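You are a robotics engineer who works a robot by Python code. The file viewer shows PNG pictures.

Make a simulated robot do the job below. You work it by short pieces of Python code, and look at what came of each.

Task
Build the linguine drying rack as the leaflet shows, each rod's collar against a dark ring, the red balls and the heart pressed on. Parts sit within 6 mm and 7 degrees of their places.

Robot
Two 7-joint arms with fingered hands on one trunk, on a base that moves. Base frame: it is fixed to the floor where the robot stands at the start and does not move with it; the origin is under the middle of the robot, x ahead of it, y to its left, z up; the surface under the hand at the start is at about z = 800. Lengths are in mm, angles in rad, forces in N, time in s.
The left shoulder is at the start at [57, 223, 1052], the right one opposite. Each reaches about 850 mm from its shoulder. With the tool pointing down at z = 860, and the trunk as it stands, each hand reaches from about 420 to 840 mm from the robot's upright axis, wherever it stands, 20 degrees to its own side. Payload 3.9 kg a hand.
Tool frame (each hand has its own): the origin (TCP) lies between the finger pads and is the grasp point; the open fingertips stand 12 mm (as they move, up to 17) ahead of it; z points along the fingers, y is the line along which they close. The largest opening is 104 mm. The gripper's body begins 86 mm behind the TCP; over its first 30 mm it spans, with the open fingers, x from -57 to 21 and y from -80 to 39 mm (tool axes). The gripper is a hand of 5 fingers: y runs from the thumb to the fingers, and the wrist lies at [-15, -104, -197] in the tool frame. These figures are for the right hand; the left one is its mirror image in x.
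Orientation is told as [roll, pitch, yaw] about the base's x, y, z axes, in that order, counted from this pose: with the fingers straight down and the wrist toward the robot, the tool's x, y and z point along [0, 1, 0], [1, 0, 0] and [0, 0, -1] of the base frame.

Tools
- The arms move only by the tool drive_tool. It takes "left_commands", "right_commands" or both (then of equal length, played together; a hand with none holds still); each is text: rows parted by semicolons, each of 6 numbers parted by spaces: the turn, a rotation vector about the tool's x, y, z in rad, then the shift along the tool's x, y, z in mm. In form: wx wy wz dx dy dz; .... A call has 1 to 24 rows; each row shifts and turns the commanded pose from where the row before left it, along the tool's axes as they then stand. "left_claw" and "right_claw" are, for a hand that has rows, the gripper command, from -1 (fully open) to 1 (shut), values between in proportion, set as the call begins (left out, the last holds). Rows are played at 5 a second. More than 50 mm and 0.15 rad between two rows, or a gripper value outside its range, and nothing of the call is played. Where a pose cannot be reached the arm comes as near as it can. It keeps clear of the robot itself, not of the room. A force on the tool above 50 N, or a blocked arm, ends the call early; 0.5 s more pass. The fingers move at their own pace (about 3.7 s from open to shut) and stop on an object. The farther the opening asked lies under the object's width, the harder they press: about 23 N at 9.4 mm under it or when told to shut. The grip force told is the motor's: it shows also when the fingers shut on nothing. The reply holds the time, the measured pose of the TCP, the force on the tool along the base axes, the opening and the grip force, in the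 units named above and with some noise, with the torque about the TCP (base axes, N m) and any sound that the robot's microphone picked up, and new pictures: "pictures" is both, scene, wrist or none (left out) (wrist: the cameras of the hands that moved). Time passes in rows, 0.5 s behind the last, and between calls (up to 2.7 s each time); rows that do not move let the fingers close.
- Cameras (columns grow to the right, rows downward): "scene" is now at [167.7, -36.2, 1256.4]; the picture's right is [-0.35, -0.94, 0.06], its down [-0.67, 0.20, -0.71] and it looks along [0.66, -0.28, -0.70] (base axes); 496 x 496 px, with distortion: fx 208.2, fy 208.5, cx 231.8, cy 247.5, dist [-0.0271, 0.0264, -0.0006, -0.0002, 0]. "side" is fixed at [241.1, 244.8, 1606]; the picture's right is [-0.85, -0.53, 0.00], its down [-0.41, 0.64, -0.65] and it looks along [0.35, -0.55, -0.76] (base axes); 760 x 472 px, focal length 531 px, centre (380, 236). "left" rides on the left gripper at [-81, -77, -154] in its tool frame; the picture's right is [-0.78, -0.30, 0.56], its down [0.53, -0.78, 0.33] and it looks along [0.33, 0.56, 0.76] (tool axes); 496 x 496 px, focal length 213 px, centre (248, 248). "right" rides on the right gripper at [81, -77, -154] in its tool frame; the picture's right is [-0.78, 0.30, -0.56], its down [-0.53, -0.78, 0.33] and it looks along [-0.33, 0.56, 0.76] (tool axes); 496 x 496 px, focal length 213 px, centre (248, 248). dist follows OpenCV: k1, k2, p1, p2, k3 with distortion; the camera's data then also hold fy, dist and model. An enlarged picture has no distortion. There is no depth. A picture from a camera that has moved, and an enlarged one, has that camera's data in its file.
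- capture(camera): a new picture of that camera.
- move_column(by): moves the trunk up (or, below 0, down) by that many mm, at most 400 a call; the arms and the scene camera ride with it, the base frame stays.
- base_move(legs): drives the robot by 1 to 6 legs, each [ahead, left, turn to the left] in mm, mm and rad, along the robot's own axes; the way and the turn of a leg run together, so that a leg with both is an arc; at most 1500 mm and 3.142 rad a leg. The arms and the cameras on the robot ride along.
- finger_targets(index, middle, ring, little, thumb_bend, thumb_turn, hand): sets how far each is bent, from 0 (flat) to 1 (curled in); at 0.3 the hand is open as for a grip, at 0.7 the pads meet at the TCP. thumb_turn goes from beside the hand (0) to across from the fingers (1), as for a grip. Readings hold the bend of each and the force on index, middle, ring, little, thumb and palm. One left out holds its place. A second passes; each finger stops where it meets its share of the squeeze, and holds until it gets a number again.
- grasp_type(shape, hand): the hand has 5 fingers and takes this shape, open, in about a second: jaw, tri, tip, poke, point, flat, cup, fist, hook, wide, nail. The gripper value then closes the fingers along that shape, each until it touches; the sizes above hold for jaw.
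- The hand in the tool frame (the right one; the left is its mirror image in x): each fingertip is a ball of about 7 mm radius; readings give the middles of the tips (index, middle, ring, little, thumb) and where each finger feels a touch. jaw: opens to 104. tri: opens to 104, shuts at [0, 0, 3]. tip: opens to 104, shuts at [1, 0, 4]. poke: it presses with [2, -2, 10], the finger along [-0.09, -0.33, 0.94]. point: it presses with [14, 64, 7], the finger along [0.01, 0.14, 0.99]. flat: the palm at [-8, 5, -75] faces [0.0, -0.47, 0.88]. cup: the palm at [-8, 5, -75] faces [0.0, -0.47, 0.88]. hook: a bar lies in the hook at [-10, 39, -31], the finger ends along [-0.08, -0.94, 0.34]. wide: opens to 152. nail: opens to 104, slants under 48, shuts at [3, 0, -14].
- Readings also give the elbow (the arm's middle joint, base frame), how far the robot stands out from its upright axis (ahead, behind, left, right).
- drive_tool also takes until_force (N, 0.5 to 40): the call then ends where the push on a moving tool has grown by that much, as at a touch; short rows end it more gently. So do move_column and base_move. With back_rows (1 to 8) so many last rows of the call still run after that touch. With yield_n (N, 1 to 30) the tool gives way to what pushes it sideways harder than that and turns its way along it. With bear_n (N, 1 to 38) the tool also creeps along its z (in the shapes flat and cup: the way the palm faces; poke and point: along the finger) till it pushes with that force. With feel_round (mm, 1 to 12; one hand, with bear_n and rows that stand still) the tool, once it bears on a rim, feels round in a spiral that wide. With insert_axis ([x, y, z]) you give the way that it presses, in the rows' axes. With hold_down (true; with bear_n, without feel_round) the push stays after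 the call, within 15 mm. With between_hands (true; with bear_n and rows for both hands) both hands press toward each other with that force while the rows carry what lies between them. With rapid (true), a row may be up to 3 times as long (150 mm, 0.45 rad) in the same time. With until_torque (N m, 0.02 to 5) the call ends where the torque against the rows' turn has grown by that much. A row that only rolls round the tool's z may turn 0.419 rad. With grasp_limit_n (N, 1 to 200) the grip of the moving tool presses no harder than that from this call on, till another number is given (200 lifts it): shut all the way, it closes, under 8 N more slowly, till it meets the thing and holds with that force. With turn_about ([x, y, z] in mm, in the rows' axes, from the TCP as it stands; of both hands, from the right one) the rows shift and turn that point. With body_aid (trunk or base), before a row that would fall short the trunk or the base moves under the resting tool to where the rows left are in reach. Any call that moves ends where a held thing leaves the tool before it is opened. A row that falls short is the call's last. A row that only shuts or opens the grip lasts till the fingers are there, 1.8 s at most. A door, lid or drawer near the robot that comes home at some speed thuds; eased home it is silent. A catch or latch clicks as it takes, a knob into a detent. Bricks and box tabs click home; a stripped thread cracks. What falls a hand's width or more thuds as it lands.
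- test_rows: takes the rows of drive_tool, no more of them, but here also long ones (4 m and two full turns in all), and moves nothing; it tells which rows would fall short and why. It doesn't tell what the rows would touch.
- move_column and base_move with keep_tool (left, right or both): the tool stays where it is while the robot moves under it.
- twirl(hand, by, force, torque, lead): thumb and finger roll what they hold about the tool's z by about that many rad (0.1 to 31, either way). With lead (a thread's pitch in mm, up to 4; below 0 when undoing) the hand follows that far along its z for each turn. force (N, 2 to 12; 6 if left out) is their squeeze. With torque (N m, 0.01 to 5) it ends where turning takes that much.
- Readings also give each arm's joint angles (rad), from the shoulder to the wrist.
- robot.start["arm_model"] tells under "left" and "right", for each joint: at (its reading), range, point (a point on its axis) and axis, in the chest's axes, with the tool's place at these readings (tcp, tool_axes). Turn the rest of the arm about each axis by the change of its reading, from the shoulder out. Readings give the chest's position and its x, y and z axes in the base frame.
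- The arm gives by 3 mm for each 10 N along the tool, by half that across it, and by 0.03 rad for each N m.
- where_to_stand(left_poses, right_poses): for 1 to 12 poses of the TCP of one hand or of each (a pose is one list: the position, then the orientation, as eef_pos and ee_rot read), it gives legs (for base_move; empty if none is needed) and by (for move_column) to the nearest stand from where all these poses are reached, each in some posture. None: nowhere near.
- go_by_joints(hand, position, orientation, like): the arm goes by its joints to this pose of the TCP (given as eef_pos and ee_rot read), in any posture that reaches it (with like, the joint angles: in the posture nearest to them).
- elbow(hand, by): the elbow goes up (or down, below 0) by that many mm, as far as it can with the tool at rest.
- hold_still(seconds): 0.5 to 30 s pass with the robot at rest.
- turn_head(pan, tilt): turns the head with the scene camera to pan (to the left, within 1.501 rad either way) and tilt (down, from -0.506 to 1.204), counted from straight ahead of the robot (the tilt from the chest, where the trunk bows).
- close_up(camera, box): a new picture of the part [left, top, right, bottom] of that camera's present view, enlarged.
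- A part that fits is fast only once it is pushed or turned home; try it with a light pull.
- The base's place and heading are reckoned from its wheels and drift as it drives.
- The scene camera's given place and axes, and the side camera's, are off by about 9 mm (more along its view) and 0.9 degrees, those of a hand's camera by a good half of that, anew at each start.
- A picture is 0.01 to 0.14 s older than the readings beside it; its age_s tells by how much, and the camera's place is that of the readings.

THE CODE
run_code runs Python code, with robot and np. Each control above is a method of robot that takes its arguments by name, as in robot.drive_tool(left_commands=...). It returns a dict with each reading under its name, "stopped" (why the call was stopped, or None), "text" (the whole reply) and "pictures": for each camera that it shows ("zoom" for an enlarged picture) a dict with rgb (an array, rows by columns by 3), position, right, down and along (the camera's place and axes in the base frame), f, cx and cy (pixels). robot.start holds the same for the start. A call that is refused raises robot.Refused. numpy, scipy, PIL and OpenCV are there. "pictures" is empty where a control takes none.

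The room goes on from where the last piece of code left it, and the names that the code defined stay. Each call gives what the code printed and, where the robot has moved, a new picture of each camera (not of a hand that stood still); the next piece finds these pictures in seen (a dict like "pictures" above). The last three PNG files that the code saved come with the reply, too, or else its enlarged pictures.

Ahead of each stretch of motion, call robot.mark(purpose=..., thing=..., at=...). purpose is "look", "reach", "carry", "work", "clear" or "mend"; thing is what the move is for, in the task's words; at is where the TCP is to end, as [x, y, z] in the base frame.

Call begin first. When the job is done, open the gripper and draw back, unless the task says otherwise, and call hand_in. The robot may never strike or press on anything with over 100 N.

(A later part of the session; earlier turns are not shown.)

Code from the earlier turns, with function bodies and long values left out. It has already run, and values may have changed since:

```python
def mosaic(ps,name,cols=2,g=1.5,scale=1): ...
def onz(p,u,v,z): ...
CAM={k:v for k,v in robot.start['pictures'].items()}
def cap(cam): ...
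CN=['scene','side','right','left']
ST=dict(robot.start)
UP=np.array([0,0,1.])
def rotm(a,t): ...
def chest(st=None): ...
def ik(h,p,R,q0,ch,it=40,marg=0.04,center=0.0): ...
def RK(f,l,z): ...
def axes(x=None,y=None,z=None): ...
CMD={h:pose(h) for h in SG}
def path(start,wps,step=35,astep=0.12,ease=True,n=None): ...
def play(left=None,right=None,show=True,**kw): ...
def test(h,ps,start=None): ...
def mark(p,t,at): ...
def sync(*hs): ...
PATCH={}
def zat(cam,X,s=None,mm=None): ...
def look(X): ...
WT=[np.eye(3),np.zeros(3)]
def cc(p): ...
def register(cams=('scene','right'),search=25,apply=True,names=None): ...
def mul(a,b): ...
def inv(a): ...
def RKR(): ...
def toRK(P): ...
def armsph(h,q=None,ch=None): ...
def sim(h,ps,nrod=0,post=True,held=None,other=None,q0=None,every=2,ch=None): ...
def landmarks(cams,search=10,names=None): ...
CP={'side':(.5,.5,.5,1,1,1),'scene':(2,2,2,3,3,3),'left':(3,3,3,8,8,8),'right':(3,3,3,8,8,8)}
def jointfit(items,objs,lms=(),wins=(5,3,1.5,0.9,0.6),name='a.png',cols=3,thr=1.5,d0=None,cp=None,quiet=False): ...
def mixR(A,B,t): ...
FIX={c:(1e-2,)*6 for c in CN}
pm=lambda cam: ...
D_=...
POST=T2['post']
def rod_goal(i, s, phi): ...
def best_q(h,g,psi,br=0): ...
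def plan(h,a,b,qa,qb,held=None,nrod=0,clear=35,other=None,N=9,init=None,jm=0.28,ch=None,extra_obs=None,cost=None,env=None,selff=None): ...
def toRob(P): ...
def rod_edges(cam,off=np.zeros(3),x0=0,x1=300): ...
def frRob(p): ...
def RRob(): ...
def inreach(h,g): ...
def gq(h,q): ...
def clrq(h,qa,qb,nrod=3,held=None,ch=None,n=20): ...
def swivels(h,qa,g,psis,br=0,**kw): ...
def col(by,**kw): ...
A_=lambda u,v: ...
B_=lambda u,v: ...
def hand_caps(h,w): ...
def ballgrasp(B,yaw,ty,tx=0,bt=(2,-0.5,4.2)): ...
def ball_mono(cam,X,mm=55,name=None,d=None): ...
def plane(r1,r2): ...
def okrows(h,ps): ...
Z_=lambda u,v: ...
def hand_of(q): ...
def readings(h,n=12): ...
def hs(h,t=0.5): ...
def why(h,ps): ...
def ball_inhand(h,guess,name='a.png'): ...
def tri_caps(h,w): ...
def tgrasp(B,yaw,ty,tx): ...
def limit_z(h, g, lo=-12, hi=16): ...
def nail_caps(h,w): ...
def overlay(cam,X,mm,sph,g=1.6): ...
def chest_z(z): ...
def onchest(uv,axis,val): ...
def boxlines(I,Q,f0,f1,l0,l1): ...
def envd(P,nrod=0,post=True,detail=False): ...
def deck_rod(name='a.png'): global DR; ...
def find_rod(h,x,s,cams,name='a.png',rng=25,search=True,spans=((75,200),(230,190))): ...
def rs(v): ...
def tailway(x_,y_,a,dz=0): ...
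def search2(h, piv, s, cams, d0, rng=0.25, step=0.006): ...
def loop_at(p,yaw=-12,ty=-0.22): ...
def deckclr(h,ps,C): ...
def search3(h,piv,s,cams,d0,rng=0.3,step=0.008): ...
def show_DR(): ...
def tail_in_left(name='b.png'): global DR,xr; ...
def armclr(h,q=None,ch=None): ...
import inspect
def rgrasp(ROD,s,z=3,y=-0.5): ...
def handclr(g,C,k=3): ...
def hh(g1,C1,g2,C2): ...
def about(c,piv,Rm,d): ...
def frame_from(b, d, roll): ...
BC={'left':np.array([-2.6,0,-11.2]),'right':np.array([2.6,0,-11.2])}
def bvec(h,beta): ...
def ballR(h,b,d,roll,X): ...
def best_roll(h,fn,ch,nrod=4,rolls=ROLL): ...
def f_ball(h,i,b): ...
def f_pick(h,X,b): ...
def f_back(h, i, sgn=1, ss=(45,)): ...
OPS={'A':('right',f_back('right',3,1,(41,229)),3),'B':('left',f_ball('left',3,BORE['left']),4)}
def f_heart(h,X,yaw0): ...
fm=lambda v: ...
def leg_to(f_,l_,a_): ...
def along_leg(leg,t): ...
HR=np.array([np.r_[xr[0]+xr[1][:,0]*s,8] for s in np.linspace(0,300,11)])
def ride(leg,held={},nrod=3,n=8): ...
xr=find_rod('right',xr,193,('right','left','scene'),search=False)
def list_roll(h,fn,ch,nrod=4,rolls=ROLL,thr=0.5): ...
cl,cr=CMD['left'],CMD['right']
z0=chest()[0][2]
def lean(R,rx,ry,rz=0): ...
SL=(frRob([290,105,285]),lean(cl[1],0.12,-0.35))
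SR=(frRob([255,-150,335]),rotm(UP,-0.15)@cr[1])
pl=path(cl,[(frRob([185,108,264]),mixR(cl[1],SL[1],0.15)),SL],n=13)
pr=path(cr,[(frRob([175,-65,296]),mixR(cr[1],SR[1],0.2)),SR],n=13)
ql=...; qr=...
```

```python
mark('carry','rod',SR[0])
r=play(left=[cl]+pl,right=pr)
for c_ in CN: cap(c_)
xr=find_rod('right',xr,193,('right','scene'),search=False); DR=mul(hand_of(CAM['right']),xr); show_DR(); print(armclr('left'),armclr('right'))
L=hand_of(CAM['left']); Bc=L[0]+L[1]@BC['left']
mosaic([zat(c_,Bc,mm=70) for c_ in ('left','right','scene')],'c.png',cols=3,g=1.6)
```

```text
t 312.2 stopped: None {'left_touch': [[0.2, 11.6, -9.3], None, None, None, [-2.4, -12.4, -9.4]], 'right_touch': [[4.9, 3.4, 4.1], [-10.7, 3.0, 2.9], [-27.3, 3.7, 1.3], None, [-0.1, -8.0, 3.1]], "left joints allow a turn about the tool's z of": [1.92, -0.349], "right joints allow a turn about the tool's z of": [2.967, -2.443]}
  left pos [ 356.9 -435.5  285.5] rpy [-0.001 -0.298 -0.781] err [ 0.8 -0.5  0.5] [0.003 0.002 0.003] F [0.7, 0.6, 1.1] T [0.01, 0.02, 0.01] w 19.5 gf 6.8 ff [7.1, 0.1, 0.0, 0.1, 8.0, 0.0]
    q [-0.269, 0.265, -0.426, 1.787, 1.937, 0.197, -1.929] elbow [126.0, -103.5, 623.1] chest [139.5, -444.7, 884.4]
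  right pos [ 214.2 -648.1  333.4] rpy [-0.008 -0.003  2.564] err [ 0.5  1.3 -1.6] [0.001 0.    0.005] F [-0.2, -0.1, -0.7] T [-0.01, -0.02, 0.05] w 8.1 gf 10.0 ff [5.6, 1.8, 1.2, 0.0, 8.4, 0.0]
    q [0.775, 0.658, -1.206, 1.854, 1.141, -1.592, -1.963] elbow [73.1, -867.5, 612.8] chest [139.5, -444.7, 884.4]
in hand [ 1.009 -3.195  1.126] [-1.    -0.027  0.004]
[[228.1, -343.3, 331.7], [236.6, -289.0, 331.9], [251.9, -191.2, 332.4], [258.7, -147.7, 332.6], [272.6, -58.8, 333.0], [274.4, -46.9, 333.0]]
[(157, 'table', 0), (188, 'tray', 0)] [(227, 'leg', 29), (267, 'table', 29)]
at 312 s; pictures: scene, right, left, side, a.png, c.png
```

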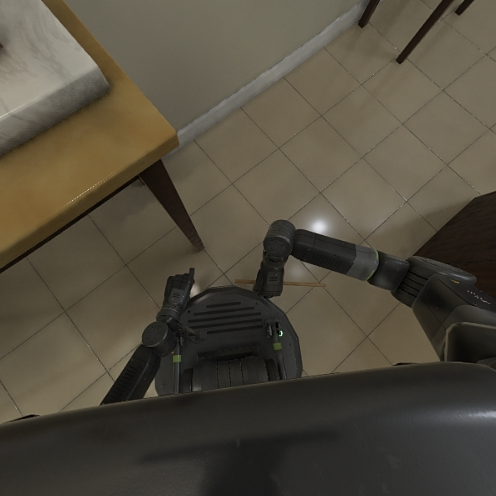

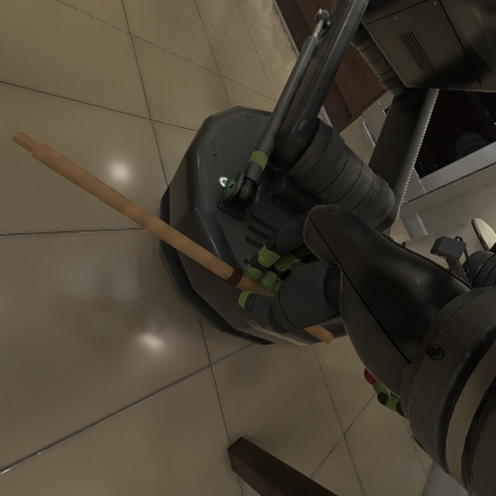

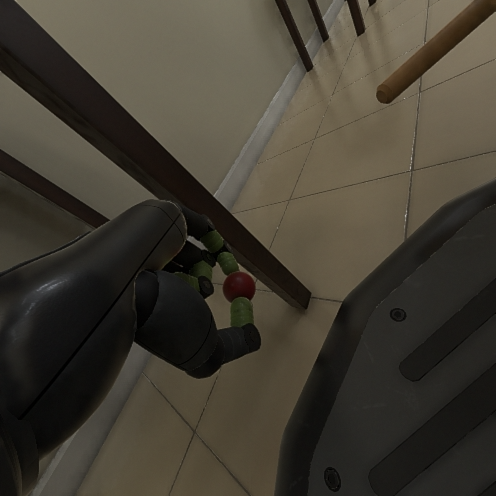

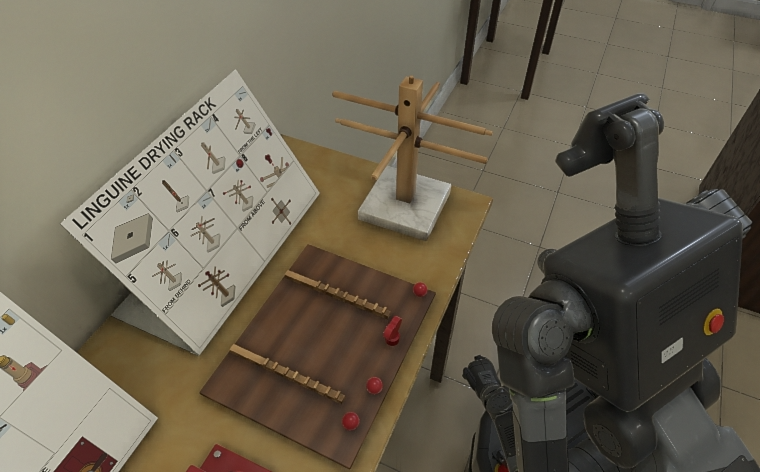

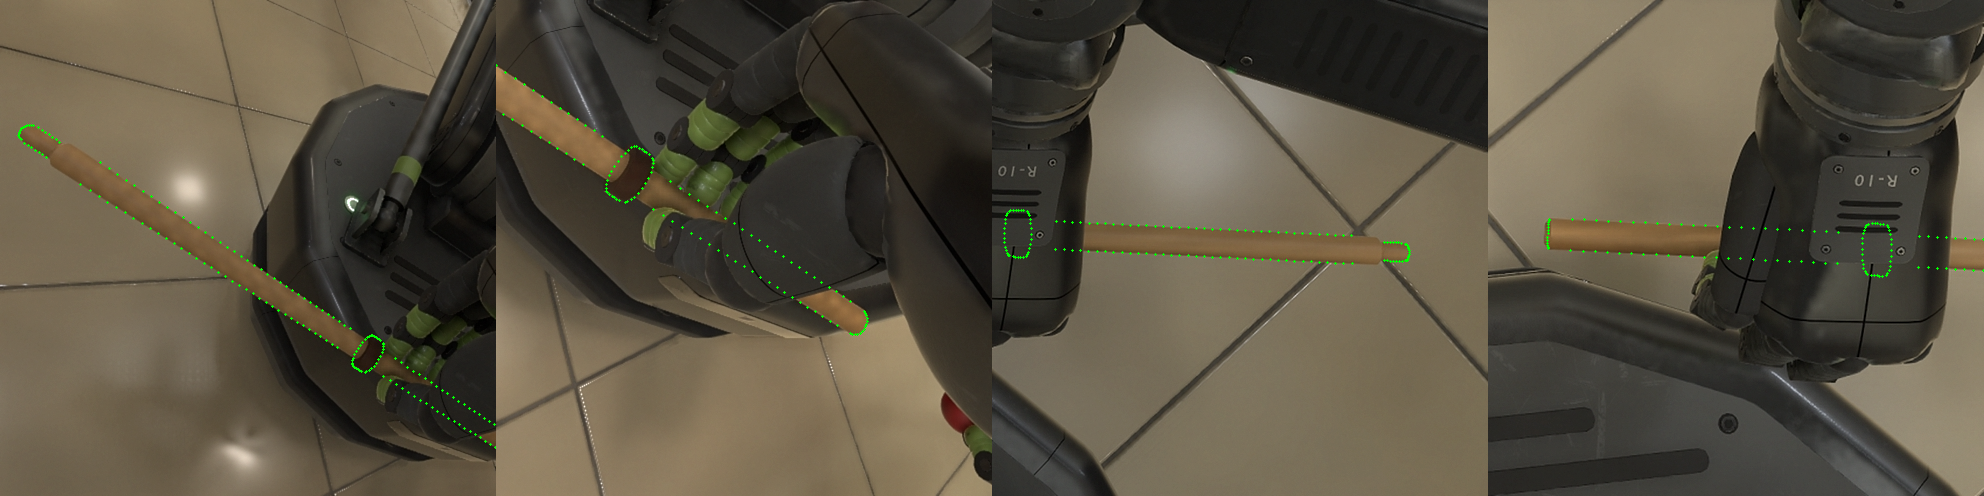

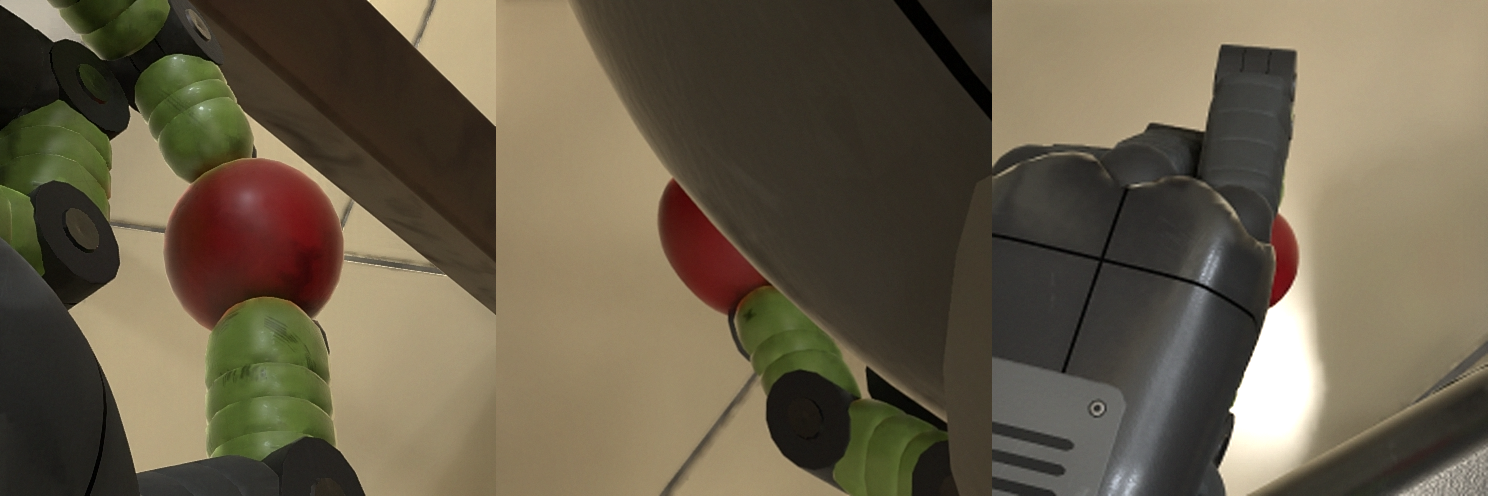

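```python
mark('carry','rod',SR[0]+UP*335)
r=col(335)
for c_ in CN: cap(c_)
xr=find_rod('right',xr,193,('right',),search=False); DR=mul(hand_of(CAM['right']),xr); show_DR(); print(armclr('left'),armclr('right'))
L=hand_of(CAM['left']); Bc=L[0]+L[1]@BC['left']
mosaic([zat(c_,Bc,mm=70) for c_ in ('left','right','side')],'c.png',cols=3,g=1.6)
```

```text
t 316.8 stopped: None {'left_touch': [[-0.2, 12.6, -9.8], None, None, None, [-2.9, -13.4, -10.2]], 'right_touch': [[5.7, 4.7, 4.0], [-10.1, 2.8, 2.9], [-27.0, 2.6, 2.5], None, [-0.2, -7.9, 3.0]]}
  left pos [ 355.6 -434.9  619.8] rpy [ 0.001 -0.298 -0.779] err [0. 0. 0.] [0. 0. 0.] F [0.2, -0.2, 0.6] T [0.01, 0.03, 0.0] w 19.5 gf 7.1 ff [7.1, 0.0, 0.0, 0.1, 7.9, 0.0]
    q [-0.11, 0.482, -0.944, 1.471, 2.098, 0.48, -1.56] elbow [196.9, -70.1, 954.0] chest [22.2, -388.0, 1249.0]
  right pos [ 212.7 -649.1  669.5] rpy [-0.01   0.001  2.56 ] err [0. 0. 0.] [0. 0. 0.] F [0.0, 0.0, -0.6] T [0.01, 0.0, -0.03] w 7.7 gf 10.5 ff [5.7, 2.0, 1.2, 0.0, 8.4, 0.1]
    q [0.534, 0.457, -1.211, 1.314, 1.243, -1.581, -2.262] elbow [50.2, -793.4, 994.2] chest [22.2, -388.0, 1249.0]
chest rob [ -31.011    2.123 1249.   ] bow 0.003 stands out [424.0, 324.0, 441.0, 429.0] [-364.0, 27.0]
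left [289.598 104.909 619.8  ] [(53, 'table', 13), (104, 'leg', 12), (148, 'tray', 19)]
right [ 254.094 -150.123  669.5  ] [(155, 'table', 21), (157, 'other', 13), (193, 'leg', 21)]
in hand [ 3.13  -3.589 -0.788] [-0.998 -0.069 -0.014]
[[216.4, -343.1, 663.6], [227.6, -289.3, 664.9], [247.6, -192.3, 667.3], [256.6, -149.3, 668.4], [274.8, -61.2, 670.6], [277.3, -49.4, 670.9]]
[(167, 'table', 29), (211, 'tray', 29)] [(209, 'table', 29), (247, 'leg', 29)]
at 317 s; pictures: scene, right, left, side, a.png
```

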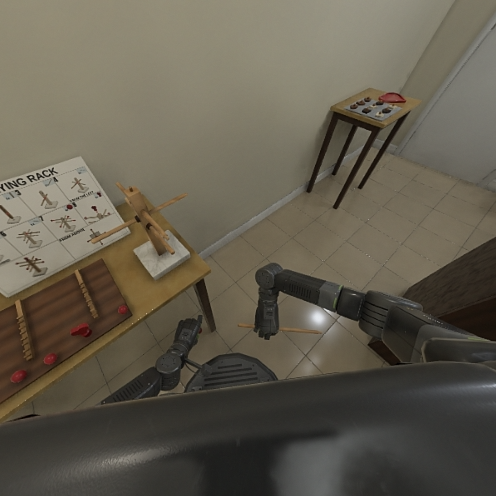

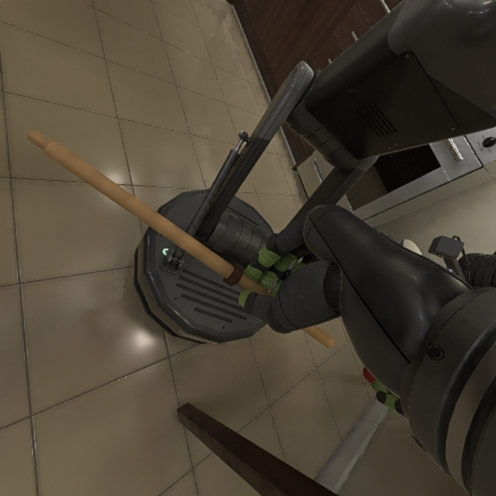

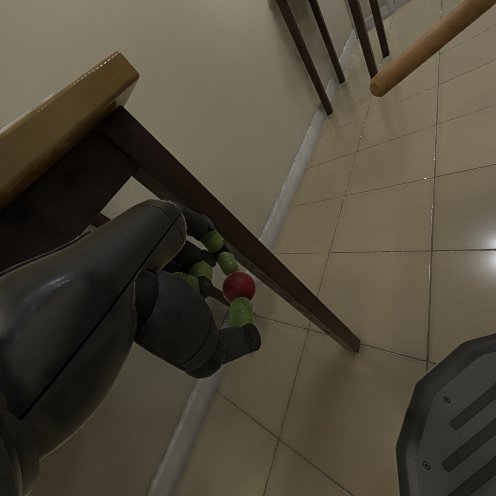

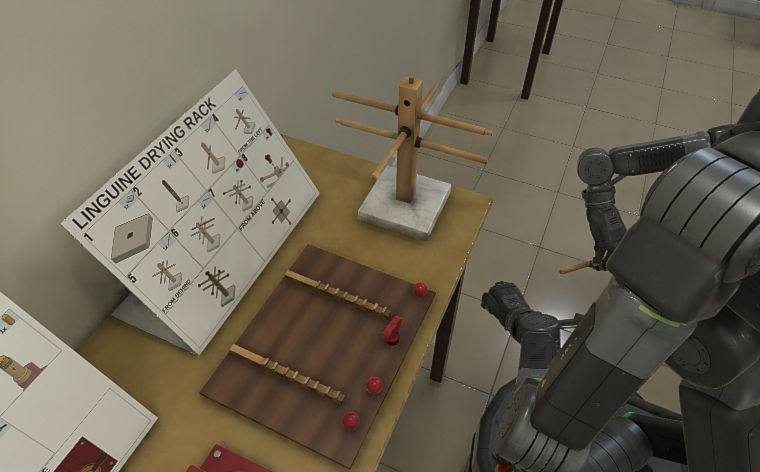

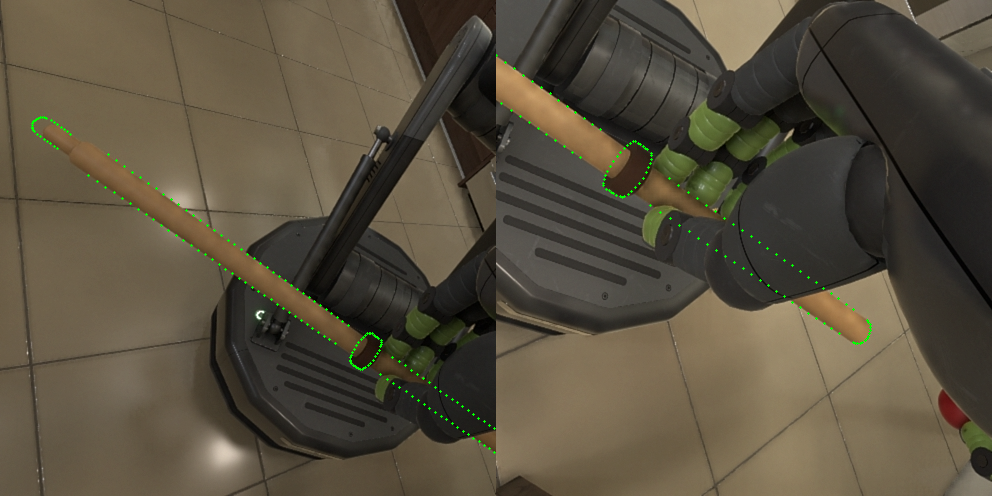

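```python
print(ST['right_fingertips'])
def ch_rk():
    c=chest(); return toRK(c[0]),RKR().T@c[1]
chN=ch_rk()
list_roll('left',OPS['B'][1],chN)
list_roll('right',f_back('right',3,1,(229,41)),chN,3,np.radians(np.arange(0,140,10)))
```

```text
[[6.3, 9.2, 3.3], [-10.6, 9.0, 2.4], [-28.3, 7.8, -0.3], [-43.2, 6.0, -12.3], [0.7, -12.5, 2.1]]
-180 cam [  17.  317. 1139.] wrist [ -92.  328. 1173.] y [ 0. -0. -1.]
     br 0 1.7 psi [ 6. 36.] [ 0.06  0.5   0.49  2.16  1.11 -1.55  2.71]
     br 1 1.8 psi [ 6. 90.] [-0.13  0.83  0.38  2.16 -1.89  1.2  -0.28]
-160 cam [  -8.  317. 1141.] wrist [-121.  328. 1136.] y [ 0.34 -0.   -0.94]
     br 0 1.4 psi [-6. 60.] [-0.12  0.48  0.47  2.23  1.01 -1.19  2.45]
     br 1 1.4 psi [-6. 90.] [-0.21  0.65  0.41  2.23 -2.1   1.02 -0.58]
-140 cam [ -32.  317. 1134.] wrist [-137.  328. 1090.] y [ 0.64 -0.   -0.77]
     br 0 1.5 psi [  6. 102.] [-0.34  0.64  0.35  2.2   0.93 -0.61  2.32]
     br 1 1.5 psi [  6. 102.] [-0.34  0.64  0.35  2.2  -2.21  0.61 -0.82]
-120 cam [ -52.  317. 1119.] wrist [-135.  328. 1042.] y [ 0.87 -0.   -0.5 ]
     br 0 1.8 psi [  6. 114.] [-0.42  0.76  0.21  2.1   0.67 -0.12  2.33]
     br 1 1.8 psi [  6. 114.] [-0.42  0.76  0.21  2.1  -2.47  0.12 -0.81]
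-100 cam [ -65.  317. 1098.] wrist [-118.  328.  998.] y [ 0.98 -0.   -0.17]
     br 0 1.7 psi [  6. 126.] [-0.37  0.98 -0.07  1.94 -2.01 -0.44 -1.44]
     br 1 1.7 psi [  6. 126.] [-0.37  0.9  -0.    1.94  0.97  0.36  1.82]
-80 cam [ -71.  317. 1074.] wrist [-86. 328. 962.] y [ 0.98 -0.    0.17]
     br 0 1.1 psi [  6. 132.] [-0.17  1.04 -0.32  1.74 -2.22 -0.78 -1.45]
     br 1 1.1 psi [ 36. 132.] [-0.17  1.04 -0.32  1.74  0.92  0.78  1.69]
-60 cam [ -69.  317. 1050.] wrist [-44. 328. 939.] y [ 0.87 -0.    0.5 ]
     br 0 0.8 psi [-12. 138.] [ 0.1   1.07 -0.62  1.52 -2.33 -1.11 -1.57]
     br 1 0.8 psi [-12. 138.] [-0.07  0.81 -0.16  1.52  0.37  0.94  1.86]
-40 cam [ -58.  317. 1028.] wrist [  4. 328. 932.] y [ 0.64 -0.    0.77]
     br 0 1.0 psi [ 84. 138.] [ 0.8   1.13 -1.55  1.3  -2.14 -1.55 -1.84]
     br 1 1.0 psi [ 30. 138.] [ 0.25  0.98 -0.63  1.3   0.56  1.32  1.53]
-20 cam [ -40.  317. 1010.] wrist [ 51. 328. 941.] y [ 0.34 -0.    0.94]
     br 0 1.3 psi [-12. 120.] [ 0.29  0.46  0.27  1.1   2.66 -1.57 -1.2 ]
     br 1 1.3 psi [-12. 120.] [ 0.27  0.72 -0.18  1.1  -0.03  1.5   1.67]
0 cam [ -17.  317. 1000.] wrist [ 92. 328. 966.] y [ 0. -0.  1.]
     br 0 1.0 psi [ 24. 102.] [ 0.43  0.57  0.11  0.93  2.66 -1.79 -1.5 ]
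     br 1 1.4 psi [ 30. 102.] [ 0.5   0.83 -0.5   0.93  0.03  1.72  1.35]
20 cam [  8. 317. 999.] wrist [ 121.  328. 1004.] y [-0.34 -0.    0.94]
     br 1 0.7 psi [66. 84.] [ 0.73  0.91 -0.84  0.85  0.04  1.86  1.02]
40 cam [  32.  317. 1006.] wrist [ 137.  328. 1049.] y [-0.64 -0.    0.77]
     br 1 0.6 psi [ 78. 102.] [ 0.96  1.   -1.19  0.88  0.01  1.89  0.67]
60 cam [  52.  317. 1021.] wrist [ 135.  328. 1097.] y [-0.87 -0.    0.5 ]
     br 0 0.7 psi [66. 72.] [ 0.81  1.   -0.74  1.    2.73 -1.85 -2.56]
     br 1 1.0 psi [ 90. 114.] [ 1.26  1.1  -1.6   1.   -0.02  1.8   0.32]
80 cam [  65.  317. 1041.] wrist [ 118.  328. 1142.] y [-0.98 -0.    0.17]
     br 0 1.2 psi [66. 72.] [ 0.78  1.09 -0.68  1.19  2.56 -1.74 -2.76]
     br 1 2.0 psi [ 66. 120.] [ 1.27  1.2  -1.48  1.19 -0.27  1.64  0.16]
100 cam [  71.  317. 1065.] wrist [  86.  328. 1178.] y [-0.98 -0.   -0.17]
     br 0 1.1 psi [48. 54.] [ 0.53  1.   -0.18  1.41  2.15 -1.74 -2.79]
     br 1 2.0 psi [ 48. 108.] [ 0.79  1.23 -0.74  1.41 -0.69  1.54  0.16]
120 cam [  69.  317. 1090.] wrist [  44.  328. 1201.] y [-0.87 -0.   -0.5 ]
     br 0 0.7 psi [36. 36.] [ 0.4   0.81  0.18  1.63  1.77 -1.84 -2.87]
     br 1 2.0 psi [ 42. 102.] [ 0.47  1.24 -0.34  1.63 -0.96  1.41  0.09]
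140 cam [  58.  317. 1112.] wrist [  -4.  328. 1208.] y [-0.64 -0.   -0.77]
     br 1 2.0 psi [36. 96.] [ 0.16  1.19  0.03  1.84 -1.25  1.3   0.02]
160 cam [  40.  317. 1129.] wrist [ -51.  328. 1198.] y [-0.34 -0.   -0.94]
     br 1 2.0 psi [24. 90.] [-0.05  1.07  0.26  2.02 -1.56  1.21 -0.08]
10 cam [-169. -142. 1015.] wrist [-212. -244. 1002.] y [0.17 0.   0.98]
     br 0 0.5 psi [ 66. 114.] [ 1.16  0.33 -1.67  1.12 -1.56 -0.88  2.85]
     br 1 0.5 psi [ 18. 132.] [ 1.04  0.33 -1.46  1.12  1.4   0.77 -0.28]
30 cam [-178. -142. 1076.] wrist [-223. -244. 1078.] y [0.5  0.   0.87]
     br 0 0.8 psi [ 24. 132.] [ 1.14  0.44 -1.42  1.35 -1.06 -0.38  2.26]
     br 1 0.8 psi [ 24. 126.] [ 1.21  0.44 -1.53  1.35  2.08  0.44 -0.8 ]
40 cam [-174. -142. 1107.] wrist [-218. -244. 1117.] y [0.64 0.   0.77]
     br 0 1.3 psi [ 24. 126.] [ 1.2   0.45 -1.4   1.39 -0.34 -0.31  1.6 ]
50 cam [-165. -142. 1136.] wrist [-206. -244. 1154.] y [0.77 0.   0.64]
     br 0 1.4 psi [ 24. 132.] [ 1.27  0.43 -1.39  1.38  0.36 -0.38  0.97]
60 cam [-151. -142. 1164.] wrist [-189. -244. 1188.] y [0.87 0.   0.5 ]
     br 0 1.4 psi [ 24. 132.] [ 1.34  0.38 -1.38  1.32  0.78 -0.53  0.61]
     br 1 0.6 psi [ 96. 114.] [ 1.67  0.36 -1.93  1.32 -2.54  0.31 -1.9 ]
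70 cam [-132. -142. 1189.] wrist [-165. -244. 1219.] y [0.94 0.   0.34]
     br 0 1.4 psi [ 30. 132.] [ 1.47  0.32 -1.48  1.2   1.08 -0.65  0.45]
     br 1 1.4 psi [ 72. 132.] [ 1.64  0.31 -1.8   1.2  -1.93  0.48 -2.55]
80 cam [-110. -142. 1210.] wrist [-137. -244. 1246.] y [0.98 0.   0.17]
     br 0 1.4 psi [ 42. 132.] [ 1.57  0.22 -1.57  1.03  1.36 -0.77  0.28]
     br 1 0.8 psi [ 96. 114.] [ 1.72  0.2  -1.88  1.03 -1.52  0.61 -2.84]
90 cam [ -84. -142. 1227.] wrist [-104. -244. 1267.] y [1. 0. 0.]
     br 0 1.4 psi [ 54. 126.] [ 1.6   0.08 -1.56  0.77  1.53 -0.96  0.09]
at 317 s; pictures: none, as the robot has not moved
```

```python
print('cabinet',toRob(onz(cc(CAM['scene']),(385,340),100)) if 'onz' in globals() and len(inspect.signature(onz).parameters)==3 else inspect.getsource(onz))
mark('carry','rod',RK(0,-229,1072))
r=look(RK(0,0,1000)); print(r['stopped'],[ (k,r[k]) for k in r if 'head' in k])
for c_ in CN: cap(c_)
print(PATCH.keys(),CP,FIX,D_)
register(('scene',),apply=False,names=[n for n in PATCH if n!='ball3'])
```

```text
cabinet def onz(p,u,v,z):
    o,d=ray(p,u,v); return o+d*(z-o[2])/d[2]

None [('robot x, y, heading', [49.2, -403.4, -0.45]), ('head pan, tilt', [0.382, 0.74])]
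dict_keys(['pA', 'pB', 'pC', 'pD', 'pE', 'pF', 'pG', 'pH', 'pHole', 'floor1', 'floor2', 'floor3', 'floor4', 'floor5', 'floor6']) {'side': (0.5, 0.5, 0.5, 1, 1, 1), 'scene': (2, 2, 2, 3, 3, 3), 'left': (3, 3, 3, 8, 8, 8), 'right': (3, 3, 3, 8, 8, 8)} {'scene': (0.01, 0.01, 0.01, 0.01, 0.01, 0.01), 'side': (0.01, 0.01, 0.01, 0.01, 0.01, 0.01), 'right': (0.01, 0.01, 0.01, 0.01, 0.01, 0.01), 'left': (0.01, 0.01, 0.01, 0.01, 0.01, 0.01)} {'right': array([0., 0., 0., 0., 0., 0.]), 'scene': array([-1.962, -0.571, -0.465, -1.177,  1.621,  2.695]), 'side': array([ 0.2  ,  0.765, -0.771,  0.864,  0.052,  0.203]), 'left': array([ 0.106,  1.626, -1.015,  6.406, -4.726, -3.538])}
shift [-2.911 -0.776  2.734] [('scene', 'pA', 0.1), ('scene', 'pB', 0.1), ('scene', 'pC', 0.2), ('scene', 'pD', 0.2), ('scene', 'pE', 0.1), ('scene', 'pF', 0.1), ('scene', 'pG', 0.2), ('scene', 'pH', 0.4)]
at 318 s; pictures: scene, side, 3253_zoom.png, 3254_zoom.png, 3255_zoom.png
```

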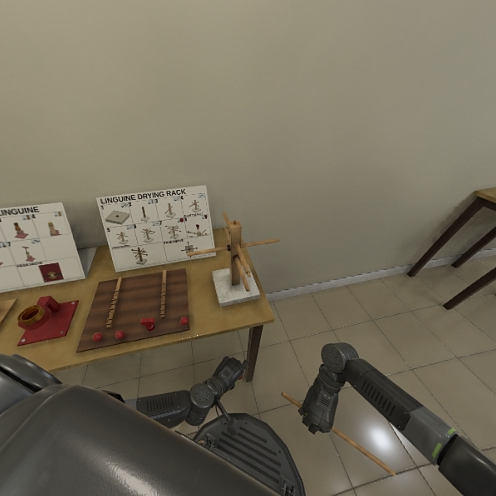

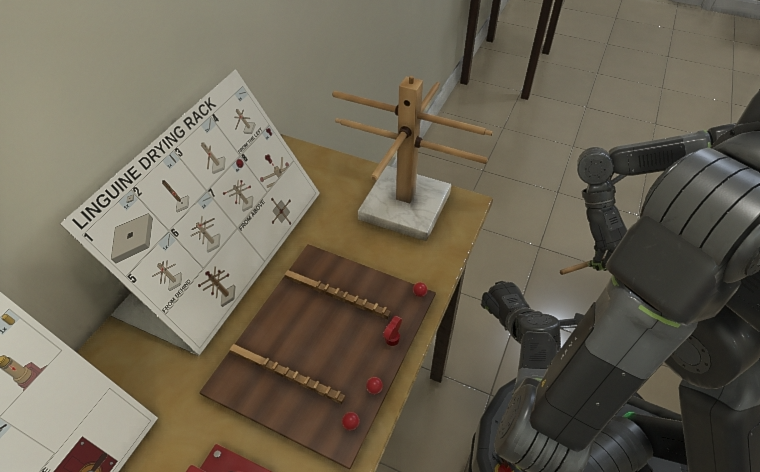

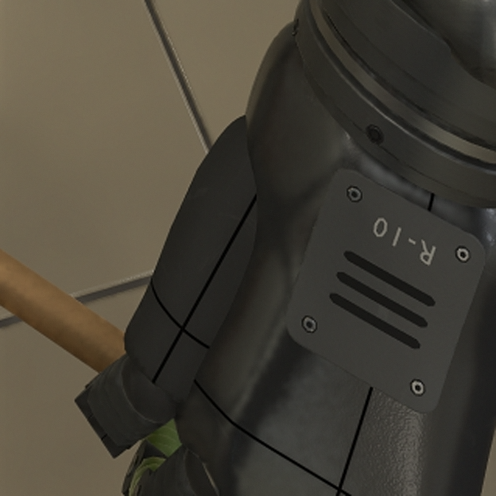

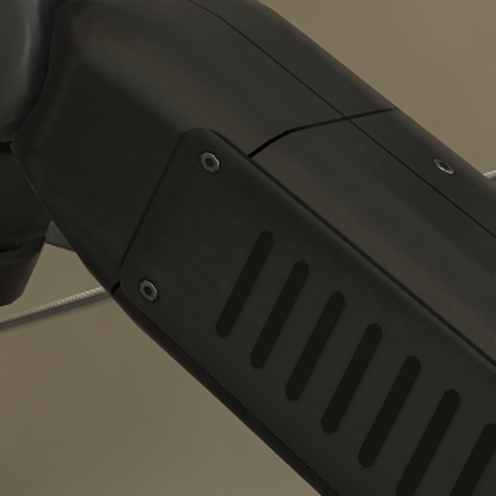

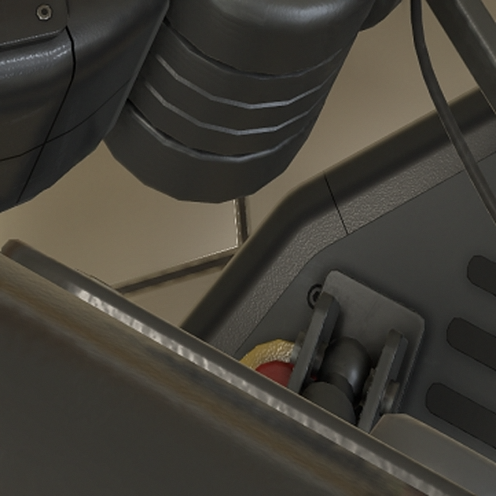

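```python
def reg(cams=('scene',),**kw):
    global POST
    W0=(WT[1].copy(),WT[0].copy()); register(cams,**kw); d=mul((WT[1],WT[0]),inv(W0)); POST=mul(d,POST)
reg(names=[n for n in PATCH if n[0]=='p' and n!='pHole'])
print(toRK(POST[0]),RKR().T@POST[1])
def rod_in_tool(x,s=193):
    # rod frame in the right tool, with its z along the tool's z as far as may be
    ex=x[1][:,0]; ez=np.array([0,0,1.])-ex*ex[2]; ez/=np.linalg.norm(ez); return x[0],np.c_[ex,np.cross(ez,ex),ez]
x_=rod_in_tool((np.array([0.7,-2.3,2.5])+193*np.array([0.998,0.06,0.]),axes(x=np.array([-0.998,-0.06,0.]),z=np.array([0,0,1.]))))
for phi in (-0.3,0.3):
    g=mul(rod_goal(3,30,phi),inv(x_)); print(phi,toRK(g[0]),(RKR().T@g[1])[:,1],toRK(g[0]+g[1]@[-15,-104,-197]))
```

```text
shift [-2.912 -0.774  2.729] [('scene', 'pA', 0.1), ('scene', 'pB', 0.1), ('scene', 'pC', 0.2), ('scene', 'pD', 0.2), ('scene', 'pE', 0.1), ('scene', 'pF', 0.1), ('scene', 'pG', 0.2), ('scene', 'pH', 0.4)]
[ -0.615  -0.028 830.359] [[ 1.    -0.003  0.004]
 [ 0.003  1.     0.002]
 [-0.004 -0.002  1.   ]]
-0.3 [   2.423 -239.099 1073.867] [0.955 0.063 0.291] [-153.455 -260.429 1232.288]
0.3 [   3.895 -239.098 1072.48 ] [ 0.952  0.062 -0.299] [ -35.318 -260.015 1291.283]
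at 318 s; pictures: 3262_zoom.png, 3263_zoom.png, 3264_zoom.png
```

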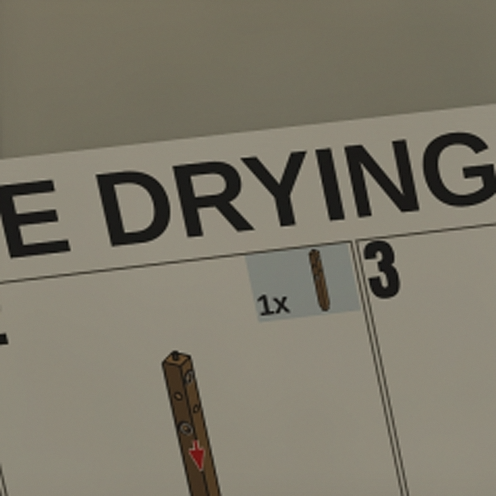

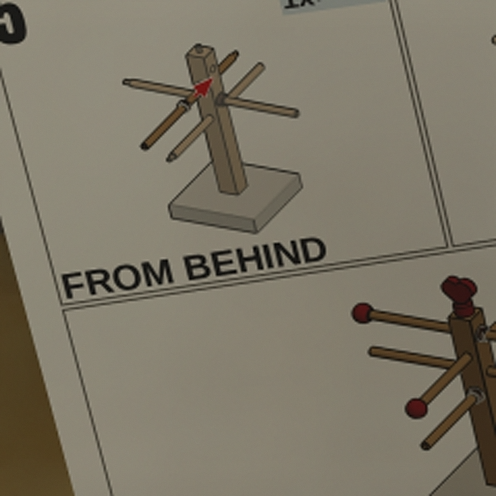

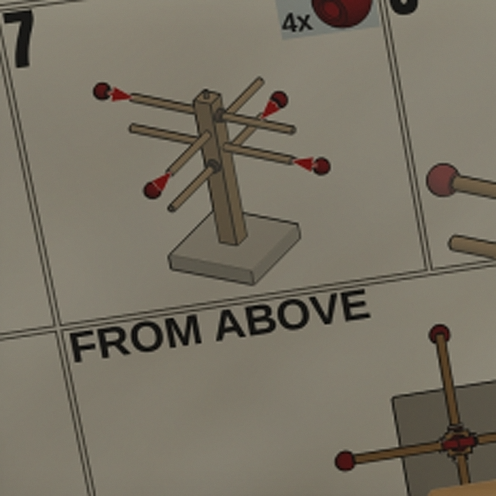

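```python
sync('left','right')
PHI=-0.25
gA=mul(rod_goal(3,30,PHI),inv(x_)); HR=np.array([np.r_[x_[0]+x_[1][:,0]*s,8] for s in np.linspace(0,300,13)])
for ps_ in (40,60,80): print(ps_,best_q('right',gA,ps_).round(2))
qb=best_q('right',gA,60)
cost=lambda x,R,Q:np.r_[R[:,2,0]*6,np.maximum(0,R[:,2,2]+0.93)*15]
W,Q=plan('right',CMD['right'],gA,ST['right_joint angles'],qb,held=HR,nrod=3,clear=70,cost=cost)
for g in W: print(toRob(g[0]).round(),toRK(g[0]).round(),'tip',toRob(g[0]+g[1]@x_[0]).round(),toRK(g[0]+g[1]@x_[0]).round(),g[1][2].round(2))
pr=path(CMD['right'],W,step=26,astep=0.085); print(len(pr)); test('right',pr)
sim('right',pr,3,held=HR,every=3)
```

```text
40 [ 1.18  0.1  -0.73  1.06  0.82 -1.08 -0.08]
60 [ 1.31  0.21 -1.05  1.06  1.05 -0.94  0.05]
80 [ 1.47  0.26 -1.4   1.06  1.28 -0.77  0.15]
plan cost 8.2, lack of room 0.5, joint margin 0.42, length 637
[ 314. -132.  706.] [-366. -156.  706.] tip [ 216. -299.  704.] [-542. -236.  704.] [ 0.   -0.03 -1.  ]
[ 371. -117.  747.] [-311. -177.  747.] tip [ 222. -241.  744.] [-504. -192.  744.] [ 0.   -0.05 -1.  ]
[ 420. -101.  797.] [-262. -191.  797.] tip [ 239. -170.  794.] [-449. -144.  794.] [ 0.   -0.06 -1.  ]
[465. -89. 853.] [-218. -207.  853.] tip [272. -99. 850.] [-382. -104.  850.] [-0.   -0.04 -1.  ]
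[506. -81. 916.] [-179. -225.  916.] tip [319. -35. 913.] [-306.  -79.  913.] [-0.    0.01 -1.  ]
[552. -79. 978.] [-141. -250.  978.] tip [383.  14. 975.] [-226.  -76.  975.] [-0.01  0.08 -1.  ]
[ 598.  -63. 1056.] [ -94. -262. 1056.] tip [ 453.   65. 1055.] [-139.  -74. 1055.] [-0.    0.18 -0.98]
[ 663.   12. 1074.] [   3. -239. 1074.] tip [ 550.  169. 1070.] [   0.  -46. 1070.] [-0.02  0.24 -0.97]
32
every row is in reach
0 [-418. -139.  675.] [ 0.55  0.46 -1.21  1.3   1.27 -1.58 -2.24] m0.43  [(99, 'self', 0), (116, 'other', 36), (152, 'table', 21)]
3 [-376. -153.  700.] [ 0.61  0.45 -1.15  1.27  1.34 -1.53 -2.06] m0.48  [(99, 'self', 0), (120, 'table', 36), (126, 'other', 36)]
6 [-336. -168.  727.] [ 0.66  0.45 -1.09  1.26  1.4  -1.48 -1.87] m0.53  [(75, 'table', 36), (99, 'self', 0), (101, 'leg', 36)]
9 [-297. -181.  760.] [ 0.71  0.45 -1.04  1.26  1.43 -1.43 -1.65] m0.58  [(76, 'table', 36), (99, 'self', 0), (105, 'leg', 36)]
12 [-259. -192.  800.] [ 0.76  0.45 -0.99  1.29  1.43 -1.37 -1.4 ] m0.64  [(73, 'table', 13), (99, 'self', 0), (111, 'leg', 13)]
15 [-224. -205.  844.] [ 0.82  0.45 -0.95  1.31  1.41 -1.32 -1.14] m0.69  [(94, 'table', 12), (99, 'self', 0), (130, 'leg', 12)]
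18 [-191. -219.  896.] [ 0.88  0.46 -0.9   1.35  1.38 -1.27 -0.87] m0.74  [(99, 'self', 0), (128, 'table', 29), (144, 'rod2', 17)]
21 [-157. -240.  951.] [ 0.95  0.46 -0.86  1.37  1.33 -1.22 -0.62] m0.79  [(99, 'self', 0), (123, 'rod1', 24), (126, 'rod2', 12)]
24 [-122. -256. 1016.] [ 1.04  0.45 -0.82  1.37  1.26 -1.18 -0.39] m0.82  [(68, 'rod3', 24), (75, 'rod1', 24), (99, 'self', 0)]
27 [ -69. -261. 1065.] [ 1.15  0.36 -0.83  1.28  1.12 -1.12 -0.18] m0.76  [(57, 'rod3', 24), (84, 'rod2', 28), (92, 'post', 24)]
30 [  -5. -242. 1074.] [ 1.23  0.18 -0.88  1.09  0.95 -1.02 -0.02] m0.59  [(24, 'post', 24), (41, 'rod3', 24), (45, 'rod2', 28)]
31 [   3. -239. 1074.] [ 1.23  0.16 -0.89  1.06  0.94 -1.01 -0.01] m0.56  [(21, 'post', 24), (38, 'rod3', 24), (44, 'rod2', 24)]
at 318 s; pictures: scene, side
```

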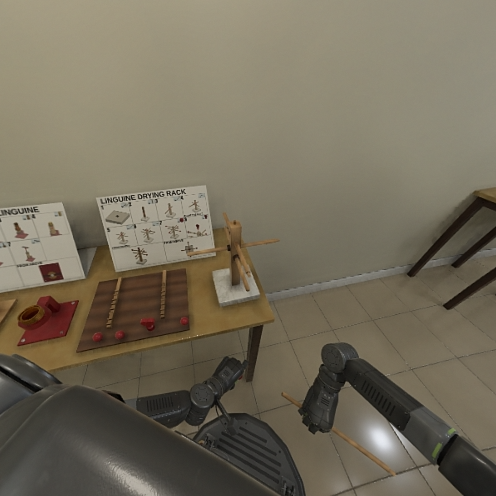

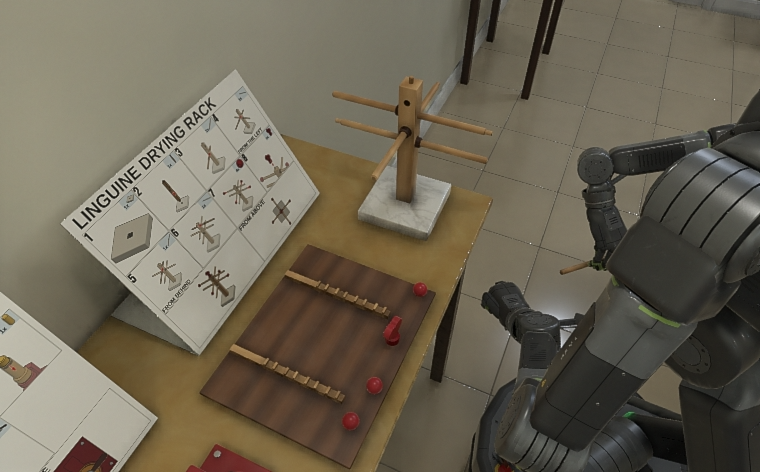

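```python
pr=path(CMD['right'],W,step=26,astep=0.085,n=24)
mark('carry','rod',gA[0])
r=play(right=pr); print(r['right_fingertips'])
def meas_rod_h(h,i,x,cams,lm=True,name='a.png',x0=0,wins=(7,5,3,1.5,0.9,0.6)):
    global D_,POST
    for c in CN: cap(c)
    w=mul(hand_of(CAM[h]),x); H=rod_goal(i,0,0)[0]; items=[]; rm=lambda cam:rod_edges(cam,x0=x0)
    for c in cams: items.append((zat(c,(H+w[0])/2,mm=110),{'rod':rm,'post':pm}))
    for c in cams: items.append((zat(c,w[0]+w[1][:,0]*110,mm=330 if c!='side' else 260),{'rod':rm,'post':pm}))
    lms=landmarks(cams,names=[n for n in PATCH if n[0]=='p' and n!='pHole']) if lm else ()
    T,D=jointfit(items,{'rod':w+((6,8,8,.1,40,40),),'post':POST+((2,2,.5,2,2,6),)},lms,d0=D_,wins=wins,name=name); D_.update(D); POST=T['post']
    G=rod_goal(i,0,0); rel=mul(inv(G),T['rod']); print('tip before face %.2f, side %.2f, below %.2f; slope'%tuple(rel[0]),rel[1][1:,0].round(4))
    return T['rod']
xr=find_rod('right',xr,193,('right','scene','side'),search=True,name='b.png')
ROD=meas_rod_h('right',3,xr,('scene','side','right'))
```

```text
t 324.1 stopped: None {'left_touch': [[0.1, 12.1, -9.5], None, None, None, [-2.8, -13.1, -9.7]], 'right_touch': [[5.3, 3.8, 4.3], [-10.6, 2.8, 2.6], [-28.0, 3.2, 1.4], None, [0.5, -8.7, 2.9]], "right joints allow a turn about the tool's z of": [1.745, -0.698]}
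  right pos [ 654.  -681.2 1070.6] rpy [-0.016 -0.24   0.227] err [ 2.3  0.3 -3.2] [-0.     0.006 -0.   ] F [-0.5, 0.5, -1.0] T [-0.02, -0.01, -0.01] w 6.9 gf 10.1 ff [5.4, 1.9, 1.5, 0.0, 8.8, 0.0]
    q [1.143, 0.077, -0.668, 1.075, 0.764, -1.11, -0.096] elbow [232.4, -750.3, 1127.4] chest [24.6, -389.0, 1251.1]
[[5.0, 8.6, 3.5], [-10.0, 9.0, 4.3], [-28.3, 7.8, -0.3], [-43.2, 6.0, -12.3], [0.5, -13.3, 3.3]]
search 4.0 -1.0 0.92
in hand [ 2.358 -3.767 -0.286] [-0.999 -0.044 -0.008]
rod [ 7.09 -0.04 -1.22 -0.   -5.53 -6.66] sd [0.41 0.36 0.4  0.1  1.13 0.81]
post [ 0.02  0.08 -0.17 -0.44 -0.85 -2.17] sd [0.4  0.37 0.34 0.95 1.09 2.03]
{'right': [8.0, 3.5, 1.5, 4.2, -11.0, -3.0], 'scene': [-0.5, -0.8, -1.7, -1.3, 1.1, 0.9], 'side': [0.1, 1.0, -0.9, 0.8, 0.2, 0.2]}
tip before face 32.92, side -0.64, below 3.30; slope [-0.02  -0.008]
at 324 s; pictures: scene, right, side, b.png, a.png
```

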